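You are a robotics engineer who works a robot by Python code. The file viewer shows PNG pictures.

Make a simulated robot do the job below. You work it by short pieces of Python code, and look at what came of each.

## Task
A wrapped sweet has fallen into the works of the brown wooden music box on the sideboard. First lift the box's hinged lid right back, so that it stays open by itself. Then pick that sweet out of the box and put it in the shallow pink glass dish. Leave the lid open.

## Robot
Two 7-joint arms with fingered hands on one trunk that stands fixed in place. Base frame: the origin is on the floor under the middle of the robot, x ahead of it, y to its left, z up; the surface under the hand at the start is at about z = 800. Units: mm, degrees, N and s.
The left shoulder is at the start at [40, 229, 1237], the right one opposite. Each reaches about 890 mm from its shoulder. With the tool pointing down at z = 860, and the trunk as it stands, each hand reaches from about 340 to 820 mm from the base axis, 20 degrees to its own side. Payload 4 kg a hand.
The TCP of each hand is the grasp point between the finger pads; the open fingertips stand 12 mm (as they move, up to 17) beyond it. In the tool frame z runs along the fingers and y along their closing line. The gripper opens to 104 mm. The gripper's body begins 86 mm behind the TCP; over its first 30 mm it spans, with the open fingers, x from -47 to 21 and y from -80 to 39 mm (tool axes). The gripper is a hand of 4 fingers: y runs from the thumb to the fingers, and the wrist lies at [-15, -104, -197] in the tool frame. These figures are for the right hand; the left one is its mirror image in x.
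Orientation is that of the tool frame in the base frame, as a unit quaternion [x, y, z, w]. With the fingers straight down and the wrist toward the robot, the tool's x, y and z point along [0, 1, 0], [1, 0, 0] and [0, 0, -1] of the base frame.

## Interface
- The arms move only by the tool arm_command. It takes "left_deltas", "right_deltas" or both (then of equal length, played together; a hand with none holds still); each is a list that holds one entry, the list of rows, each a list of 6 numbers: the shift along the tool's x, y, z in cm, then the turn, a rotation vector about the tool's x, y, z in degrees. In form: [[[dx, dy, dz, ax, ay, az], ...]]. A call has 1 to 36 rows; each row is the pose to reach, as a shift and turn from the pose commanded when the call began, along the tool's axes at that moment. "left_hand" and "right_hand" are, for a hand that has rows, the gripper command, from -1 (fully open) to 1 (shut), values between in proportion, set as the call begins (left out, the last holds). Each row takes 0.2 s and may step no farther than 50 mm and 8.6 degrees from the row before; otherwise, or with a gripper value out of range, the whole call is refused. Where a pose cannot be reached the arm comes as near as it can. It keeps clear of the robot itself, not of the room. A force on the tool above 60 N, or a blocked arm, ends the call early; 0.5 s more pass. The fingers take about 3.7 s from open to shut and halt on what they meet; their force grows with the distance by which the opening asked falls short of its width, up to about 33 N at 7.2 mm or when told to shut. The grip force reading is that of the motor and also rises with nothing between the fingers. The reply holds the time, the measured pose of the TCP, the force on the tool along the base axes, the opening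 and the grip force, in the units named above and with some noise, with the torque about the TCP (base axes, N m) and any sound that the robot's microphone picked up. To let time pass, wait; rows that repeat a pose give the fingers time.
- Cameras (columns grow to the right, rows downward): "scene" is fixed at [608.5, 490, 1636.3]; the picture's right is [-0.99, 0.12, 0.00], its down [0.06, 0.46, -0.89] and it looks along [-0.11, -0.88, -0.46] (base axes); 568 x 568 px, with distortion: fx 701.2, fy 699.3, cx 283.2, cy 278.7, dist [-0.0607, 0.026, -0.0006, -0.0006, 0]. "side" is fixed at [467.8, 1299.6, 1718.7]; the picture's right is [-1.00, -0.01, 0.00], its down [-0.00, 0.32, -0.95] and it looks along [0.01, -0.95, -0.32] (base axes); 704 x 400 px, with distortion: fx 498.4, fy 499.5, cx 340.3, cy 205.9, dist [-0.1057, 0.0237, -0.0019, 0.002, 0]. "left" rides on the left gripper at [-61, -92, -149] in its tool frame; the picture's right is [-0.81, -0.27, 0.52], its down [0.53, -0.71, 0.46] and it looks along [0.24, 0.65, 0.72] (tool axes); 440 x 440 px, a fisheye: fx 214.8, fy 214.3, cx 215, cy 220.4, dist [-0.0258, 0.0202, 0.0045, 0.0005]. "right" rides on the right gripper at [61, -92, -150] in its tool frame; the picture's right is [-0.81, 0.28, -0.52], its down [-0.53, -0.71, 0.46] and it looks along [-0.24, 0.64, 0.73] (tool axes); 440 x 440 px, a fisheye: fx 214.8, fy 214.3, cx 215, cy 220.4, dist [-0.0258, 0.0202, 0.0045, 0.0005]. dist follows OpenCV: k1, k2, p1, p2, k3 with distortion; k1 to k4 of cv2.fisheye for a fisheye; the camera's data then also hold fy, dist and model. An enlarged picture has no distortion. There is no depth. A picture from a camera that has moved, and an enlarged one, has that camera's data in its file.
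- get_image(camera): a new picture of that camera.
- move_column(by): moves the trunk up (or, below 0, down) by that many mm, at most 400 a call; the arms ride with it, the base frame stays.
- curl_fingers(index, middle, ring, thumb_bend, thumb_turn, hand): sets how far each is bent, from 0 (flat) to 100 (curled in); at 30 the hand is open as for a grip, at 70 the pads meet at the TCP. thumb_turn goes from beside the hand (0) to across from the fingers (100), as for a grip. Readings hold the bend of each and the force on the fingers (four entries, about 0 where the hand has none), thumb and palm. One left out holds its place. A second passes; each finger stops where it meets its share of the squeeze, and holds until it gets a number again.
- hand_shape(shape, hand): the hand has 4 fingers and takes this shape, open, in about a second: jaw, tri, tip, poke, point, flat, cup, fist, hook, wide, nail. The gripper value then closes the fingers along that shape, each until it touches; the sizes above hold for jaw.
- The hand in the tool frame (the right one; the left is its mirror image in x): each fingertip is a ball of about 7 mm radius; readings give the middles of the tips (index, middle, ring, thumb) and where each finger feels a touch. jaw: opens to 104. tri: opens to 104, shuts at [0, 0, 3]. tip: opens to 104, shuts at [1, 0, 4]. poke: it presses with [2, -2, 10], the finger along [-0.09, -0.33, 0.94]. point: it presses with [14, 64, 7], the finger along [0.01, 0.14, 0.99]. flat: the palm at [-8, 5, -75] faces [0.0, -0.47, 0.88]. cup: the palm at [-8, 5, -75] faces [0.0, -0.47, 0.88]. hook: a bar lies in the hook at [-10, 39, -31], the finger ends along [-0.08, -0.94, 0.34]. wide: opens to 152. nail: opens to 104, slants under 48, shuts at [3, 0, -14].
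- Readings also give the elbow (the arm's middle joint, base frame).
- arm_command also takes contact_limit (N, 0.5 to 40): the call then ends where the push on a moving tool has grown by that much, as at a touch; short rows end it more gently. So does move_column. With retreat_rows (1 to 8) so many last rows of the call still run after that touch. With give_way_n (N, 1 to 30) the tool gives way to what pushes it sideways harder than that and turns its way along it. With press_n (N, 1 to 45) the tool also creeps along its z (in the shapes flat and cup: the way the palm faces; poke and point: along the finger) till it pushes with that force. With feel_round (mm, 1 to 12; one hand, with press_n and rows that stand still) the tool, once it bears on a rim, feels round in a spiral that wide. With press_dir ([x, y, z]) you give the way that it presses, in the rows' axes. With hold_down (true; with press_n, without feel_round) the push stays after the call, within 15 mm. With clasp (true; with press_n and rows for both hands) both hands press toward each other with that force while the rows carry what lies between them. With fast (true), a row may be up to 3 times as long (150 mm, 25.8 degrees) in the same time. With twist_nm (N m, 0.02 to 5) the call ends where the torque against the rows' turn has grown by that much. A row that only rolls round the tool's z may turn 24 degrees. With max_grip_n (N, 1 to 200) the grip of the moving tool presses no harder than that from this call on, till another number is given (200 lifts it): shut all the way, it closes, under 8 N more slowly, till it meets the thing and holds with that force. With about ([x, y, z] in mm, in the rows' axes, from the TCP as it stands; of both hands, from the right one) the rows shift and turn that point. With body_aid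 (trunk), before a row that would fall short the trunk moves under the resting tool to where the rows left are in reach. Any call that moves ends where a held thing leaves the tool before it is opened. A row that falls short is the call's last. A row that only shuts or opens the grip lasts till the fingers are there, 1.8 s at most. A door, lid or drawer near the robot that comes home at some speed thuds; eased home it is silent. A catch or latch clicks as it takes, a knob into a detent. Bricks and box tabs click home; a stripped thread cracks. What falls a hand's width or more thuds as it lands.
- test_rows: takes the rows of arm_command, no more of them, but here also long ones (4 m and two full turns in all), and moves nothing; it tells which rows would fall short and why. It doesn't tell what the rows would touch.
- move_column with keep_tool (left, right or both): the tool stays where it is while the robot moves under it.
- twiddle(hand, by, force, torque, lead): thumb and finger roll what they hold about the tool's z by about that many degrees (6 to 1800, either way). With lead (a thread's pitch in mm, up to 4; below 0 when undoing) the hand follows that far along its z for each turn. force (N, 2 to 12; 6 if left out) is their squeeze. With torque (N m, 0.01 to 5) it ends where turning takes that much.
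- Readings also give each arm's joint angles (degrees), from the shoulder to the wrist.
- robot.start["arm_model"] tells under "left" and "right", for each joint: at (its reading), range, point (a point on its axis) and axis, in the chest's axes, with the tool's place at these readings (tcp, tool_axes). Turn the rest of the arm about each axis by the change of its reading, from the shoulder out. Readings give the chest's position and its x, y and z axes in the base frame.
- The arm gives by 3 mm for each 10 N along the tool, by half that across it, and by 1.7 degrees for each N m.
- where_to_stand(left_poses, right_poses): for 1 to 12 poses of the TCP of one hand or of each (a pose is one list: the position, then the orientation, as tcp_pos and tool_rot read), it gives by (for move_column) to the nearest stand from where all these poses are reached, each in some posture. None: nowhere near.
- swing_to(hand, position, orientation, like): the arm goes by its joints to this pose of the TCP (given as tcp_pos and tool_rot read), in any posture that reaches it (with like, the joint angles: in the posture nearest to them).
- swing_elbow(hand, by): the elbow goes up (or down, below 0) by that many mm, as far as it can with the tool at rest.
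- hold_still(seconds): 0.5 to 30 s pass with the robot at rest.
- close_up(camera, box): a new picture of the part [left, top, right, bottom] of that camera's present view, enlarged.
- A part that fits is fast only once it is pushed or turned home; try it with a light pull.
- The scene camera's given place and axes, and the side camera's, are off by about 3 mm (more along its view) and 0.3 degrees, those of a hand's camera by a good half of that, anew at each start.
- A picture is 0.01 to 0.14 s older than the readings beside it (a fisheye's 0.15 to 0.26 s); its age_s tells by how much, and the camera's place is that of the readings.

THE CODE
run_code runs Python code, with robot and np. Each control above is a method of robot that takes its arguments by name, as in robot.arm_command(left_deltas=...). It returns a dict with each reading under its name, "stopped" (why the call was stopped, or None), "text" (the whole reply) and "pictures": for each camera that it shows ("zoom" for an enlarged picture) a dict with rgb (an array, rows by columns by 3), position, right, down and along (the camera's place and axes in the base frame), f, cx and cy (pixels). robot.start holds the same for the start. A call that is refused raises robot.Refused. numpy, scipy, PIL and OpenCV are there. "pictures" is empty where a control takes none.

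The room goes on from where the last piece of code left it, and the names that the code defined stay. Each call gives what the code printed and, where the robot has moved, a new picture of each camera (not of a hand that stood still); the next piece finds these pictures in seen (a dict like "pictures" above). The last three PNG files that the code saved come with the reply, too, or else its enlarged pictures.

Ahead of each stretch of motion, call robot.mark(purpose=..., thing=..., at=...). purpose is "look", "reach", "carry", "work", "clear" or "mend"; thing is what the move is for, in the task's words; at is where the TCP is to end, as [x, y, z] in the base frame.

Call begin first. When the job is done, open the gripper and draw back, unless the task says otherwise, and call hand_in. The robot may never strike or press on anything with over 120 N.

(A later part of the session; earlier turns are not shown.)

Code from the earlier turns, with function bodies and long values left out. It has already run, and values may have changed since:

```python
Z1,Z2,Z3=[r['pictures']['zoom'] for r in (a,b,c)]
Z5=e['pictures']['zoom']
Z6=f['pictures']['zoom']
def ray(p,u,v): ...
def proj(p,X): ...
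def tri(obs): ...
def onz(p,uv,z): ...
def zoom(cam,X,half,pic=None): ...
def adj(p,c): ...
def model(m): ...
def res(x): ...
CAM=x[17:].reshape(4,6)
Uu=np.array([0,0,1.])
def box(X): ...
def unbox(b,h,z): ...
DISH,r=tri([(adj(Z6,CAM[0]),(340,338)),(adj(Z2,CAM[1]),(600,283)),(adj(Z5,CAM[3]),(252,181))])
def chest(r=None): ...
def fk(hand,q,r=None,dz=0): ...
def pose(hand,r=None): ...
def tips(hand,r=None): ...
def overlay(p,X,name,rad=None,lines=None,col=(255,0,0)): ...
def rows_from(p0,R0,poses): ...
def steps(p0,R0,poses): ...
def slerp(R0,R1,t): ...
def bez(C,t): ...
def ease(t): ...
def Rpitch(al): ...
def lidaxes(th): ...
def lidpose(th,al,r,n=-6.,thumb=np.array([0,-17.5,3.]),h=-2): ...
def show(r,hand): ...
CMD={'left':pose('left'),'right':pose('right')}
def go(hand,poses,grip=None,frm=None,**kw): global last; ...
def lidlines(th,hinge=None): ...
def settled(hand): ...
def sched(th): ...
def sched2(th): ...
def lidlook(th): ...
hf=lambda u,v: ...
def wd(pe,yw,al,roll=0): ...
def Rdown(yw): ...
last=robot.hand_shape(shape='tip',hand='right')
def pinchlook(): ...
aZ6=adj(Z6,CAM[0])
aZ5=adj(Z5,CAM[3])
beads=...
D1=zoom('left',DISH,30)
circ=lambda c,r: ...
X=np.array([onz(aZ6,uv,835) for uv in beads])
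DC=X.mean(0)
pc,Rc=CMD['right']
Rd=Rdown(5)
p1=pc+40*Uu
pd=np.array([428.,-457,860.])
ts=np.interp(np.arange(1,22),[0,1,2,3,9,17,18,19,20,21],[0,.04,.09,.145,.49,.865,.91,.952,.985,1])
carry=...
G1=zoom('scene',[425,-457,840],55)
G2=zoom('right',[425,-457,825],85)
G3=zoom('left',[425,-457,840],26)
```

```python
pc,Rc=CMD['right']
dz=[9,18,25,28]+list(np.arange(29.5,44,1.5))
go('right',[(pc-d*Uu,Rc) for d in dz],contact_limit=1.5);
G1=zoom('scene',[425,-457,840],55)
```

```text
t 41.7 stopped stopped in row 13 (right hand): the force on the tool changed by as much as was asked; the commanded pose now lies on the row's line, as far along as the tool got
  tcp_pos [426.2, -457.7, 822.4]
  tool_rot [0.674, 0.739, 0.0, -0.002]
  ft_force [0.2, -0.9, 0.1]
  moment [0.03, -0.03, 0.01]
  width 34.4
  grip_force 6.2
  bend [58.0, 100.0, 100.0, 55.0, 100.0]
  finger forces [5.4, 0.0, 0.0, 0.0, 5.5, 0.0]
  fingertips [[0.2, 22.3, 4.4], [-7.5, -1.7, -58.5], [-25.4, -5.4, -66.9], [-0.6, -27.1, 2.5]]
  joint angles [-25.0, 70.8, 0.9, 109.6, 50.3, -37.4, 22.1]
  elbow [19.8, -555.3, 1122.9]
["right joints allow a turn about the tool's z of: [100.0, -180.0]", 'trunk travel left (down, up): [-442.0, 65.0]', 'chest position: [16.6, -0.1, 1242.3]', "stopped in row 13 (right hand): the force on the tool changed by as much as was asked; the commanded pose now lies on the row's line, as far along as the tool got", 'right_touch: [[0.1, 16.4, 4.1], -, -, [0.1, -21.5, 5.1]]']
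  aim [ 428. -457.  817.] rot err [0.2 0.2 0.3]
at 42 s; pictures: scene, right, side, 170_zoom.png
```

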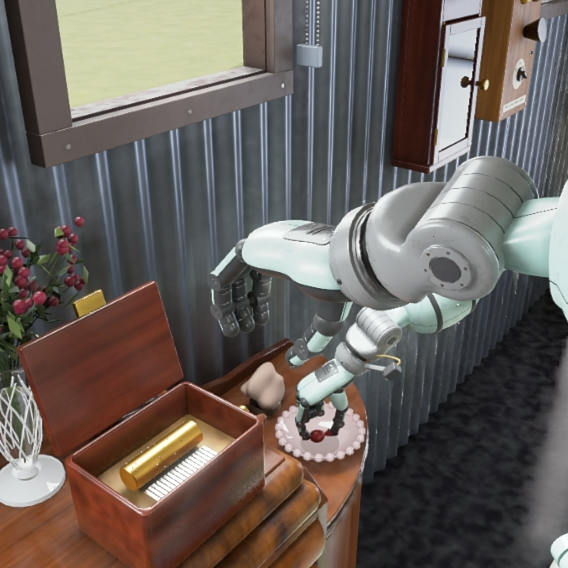

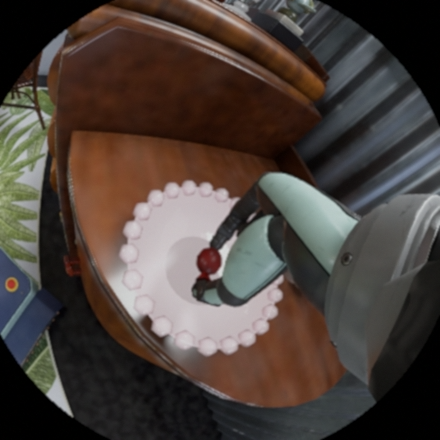

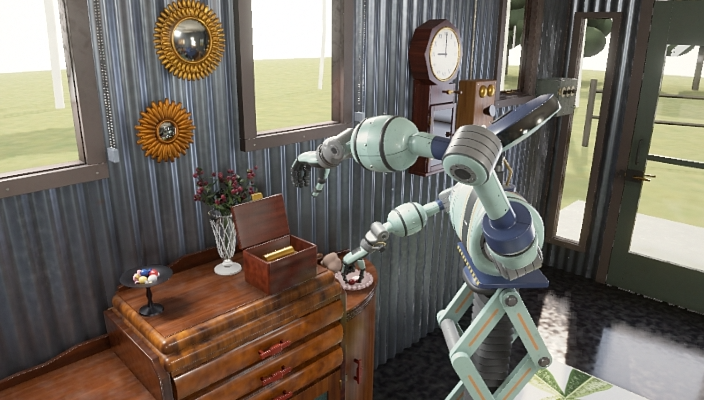

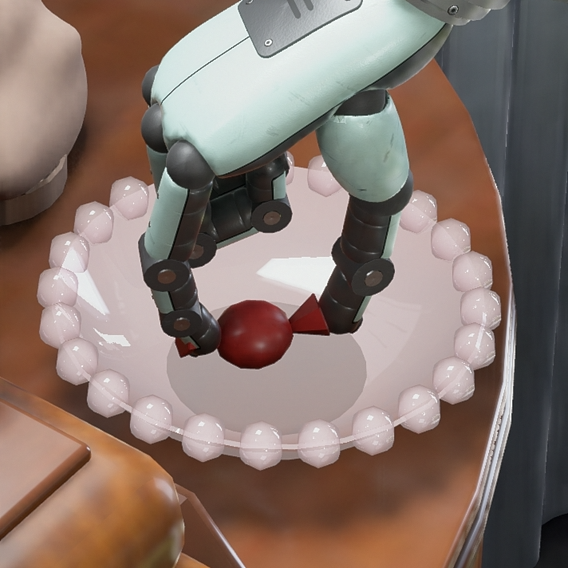

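```python
pc,Rc=CMD['right']
pend=pc+[-35,0,150]
robot.mark(purpose='clear',thing='the wrapped sweet',at=pend.tolist())
go('right',[(pc,Rc)],grip=-0.04);
if last['right_width']>48:
    go('right',[(bez([pc,pc+70*Uu,pend],t),Rc) for t in (.07,.2,.38,.58,.77,.92,1)],grip=-1);
G1=zoom('scene',[425,-457,840],55);G2=zoom('side',[640,-230,1080],75);G3=zoom('right',[425,-457,820],70)
```

```text
t 43.9 stopped None
  tcp_pos [426.9, -457.4, 822.3]
  tool_rot [0.674, 0.738, -0.001, -0.002]
  ft_force [-0.9, 0.0, 1.5]
  moment [0.05, -0.01, 0.0]
  width 53.6
  grip_force 0.1
  bend [49.0, 93.0, 95.0, 49.0, 100.0]
  finger forces [0.0, 0.0, 0.1, 0.0, 0.0, 0.0]
  fingertips [[-0.3, 33.2, 4.6], [-7.6, -2.8, -47.1], [-25.4, -6.8, -55.4], [-0.6, -35.5, 2.6]]
  joint angles [-25.4, 70.8, 1.2, 109.7, 50.2, -37.3, 22.1]
  elbow [18.0, -553.5, 1121.8]
["right joints allow a turn about the tool's z of: [100.0, -180.0]", 'trunk travel left (down, up): [-442.0, 65.0]', 'chest position: [16.7, -0.1, 1242.3]']
  aim [ 426.2 -457.7  822.4] rot err [-0.1  0.1 -0.1]
t 45.8 stopped None
  tcp_pos [389.0, -458.0, 972.0]
  tool_rot [0.675, 0.738, -0.001, -0.001]
  ft_force [0.9, 0.5, 1.0]
  moment [0.01, -0.03, -0.01]
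  width 94.7
  grip_force 0.1
  bend [33.0, 93.0, 95.0, 34.0, 98.0]
  finger forces [0.0, 0.0, 0.1, 0.0, 0.0, 0.0]
  fingertips [[0.1, 54.8, 4.1], [-7.6, -2.8, -47.1], [-25.4, -6.8, -55.4], [-0.4, -59.9, 0.7]]
  joint angles [-43.3, 63.3, 44.5, 127.1, 65.2, -63.0, 13.2]
  elbow [-37.5, -545.0, 1123.1]
["right joints allow a turn about the tool's z of: [160.0, -190.0]", 'trunk travel left (down, up): [-442.0, 65.0]', 'chest position: [16.5, -0.1, 1242.2]']
  aim [ 391.2 -457.7  972.4] rot err [-0.2 -0.  -0.2]
at 49 s; pictures: scene, right, side, 175_zoom.png, 177_zoom.png, 179_zoom.png
```

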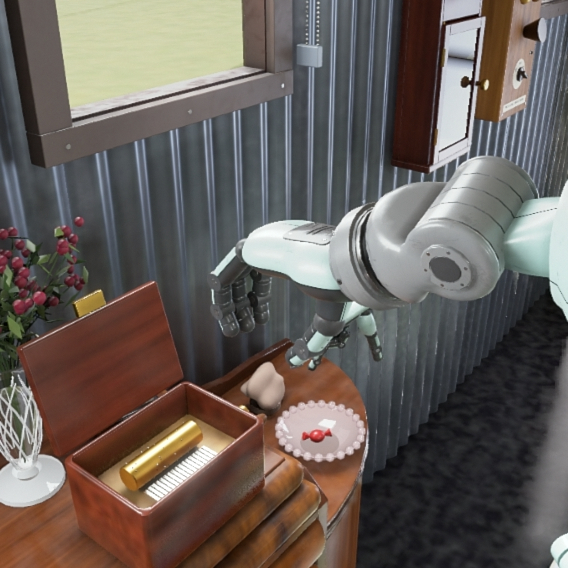

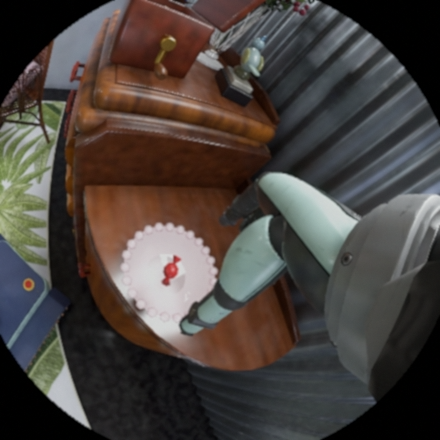

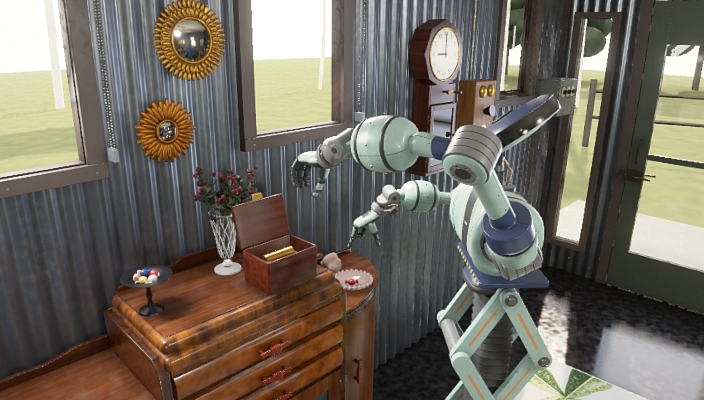

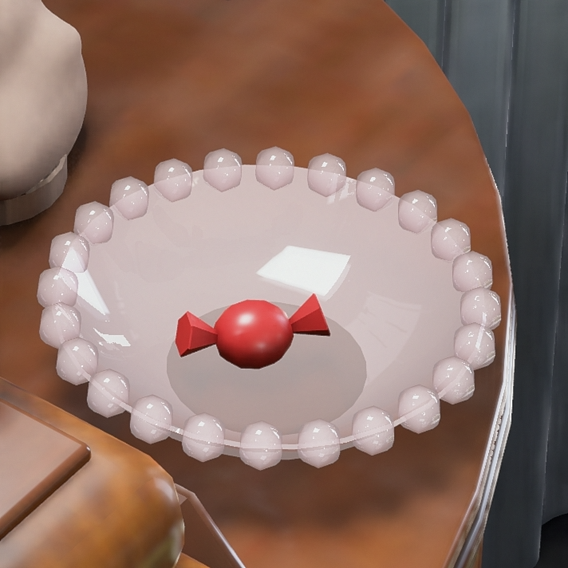

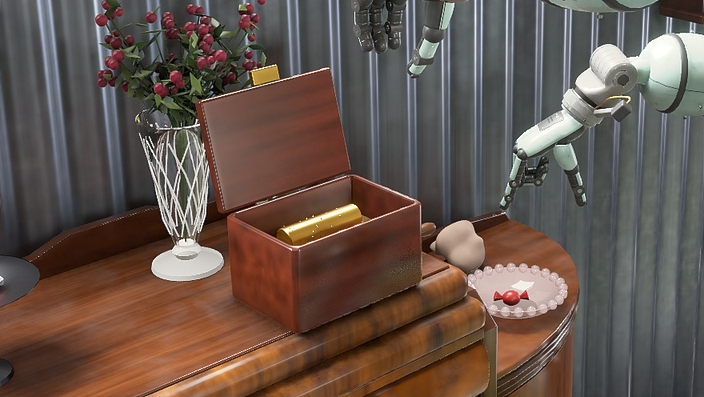

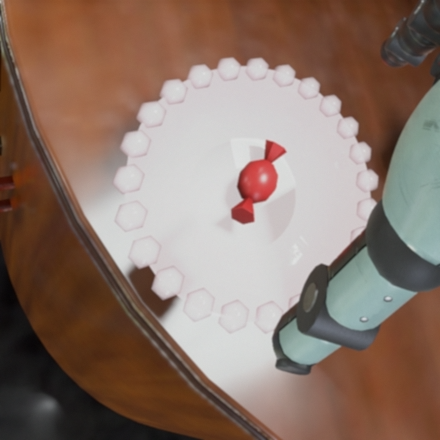

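```python
robot.mark(purpose='clear',thing="the music box's lid",at=CMD['left'][0].tolist())
go('left',[CMD['left']],grip=-1);
```

```text
t 52.0 stopped None
  tcp_pos [554.1, 28.9, 1342.5]
  tool_rot [0.93, 0.321, 0.059, 0.169]
  ft_force [0.1, 0.9, 0.3]
  moment [0.01, -0.03, 0.01]
  width 95.9
  grip_force 0.1
  bend [31.0, 30.0, 30.0, 34.0, 98.0]
  finger forces [0.0, 0.0, 0.0, 0.0, 0.1, 0.0]
  fingertips [[-6.1, 57.7, 3.3], [11.0, 59.3, 3.5], [27.8, 58.5, 1.7], [-0.4, -58.9, 1.3]]
  joint angles [153.3, 28.1, -135.1, 97.7, -22.3, 25.8, 160.4]
  elbow [200.6, 371.5, 1506.5]
["left joints allow a turn about the tool's z of: [100.0, -10.0]", 'trunk travel left (down, up): [-442.0, 65.0]', 'chest position: [16.6, -0.1, 1242.2]']
  aim [ 555.   25. 1345.] rot err [-0.4 -0.4  0. ]
at 52 s; pictures: scene, left, side
```

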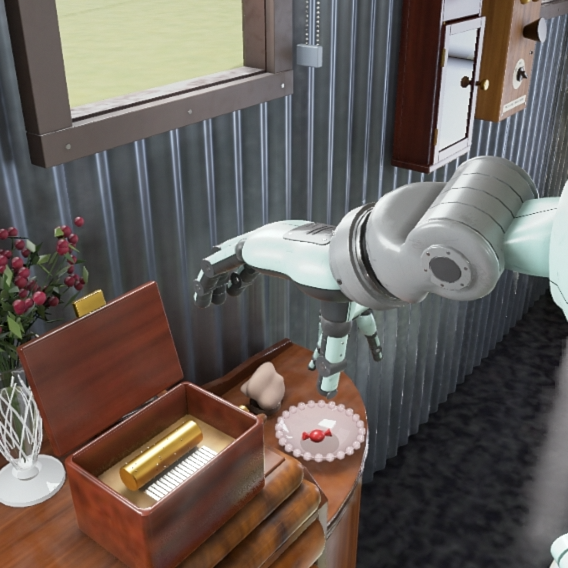

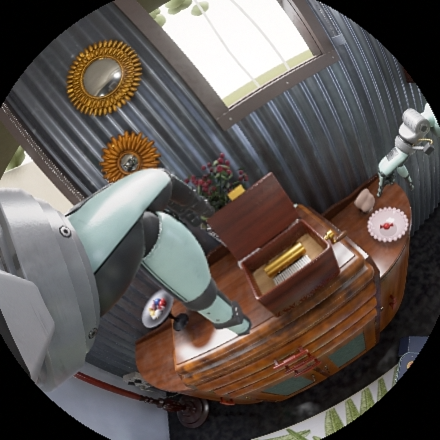

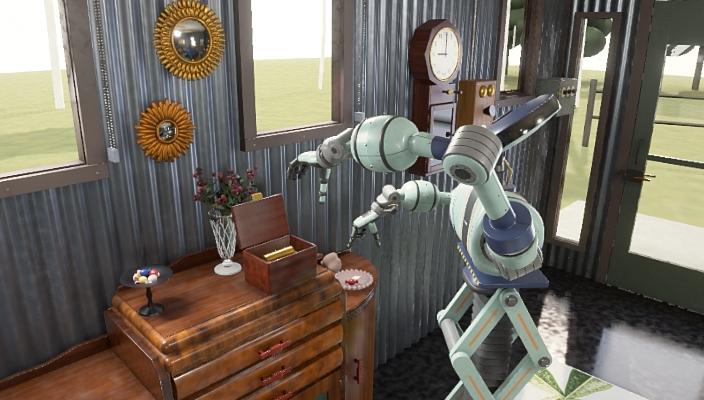

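Request:
hand_in()

```text
Handed in.
```

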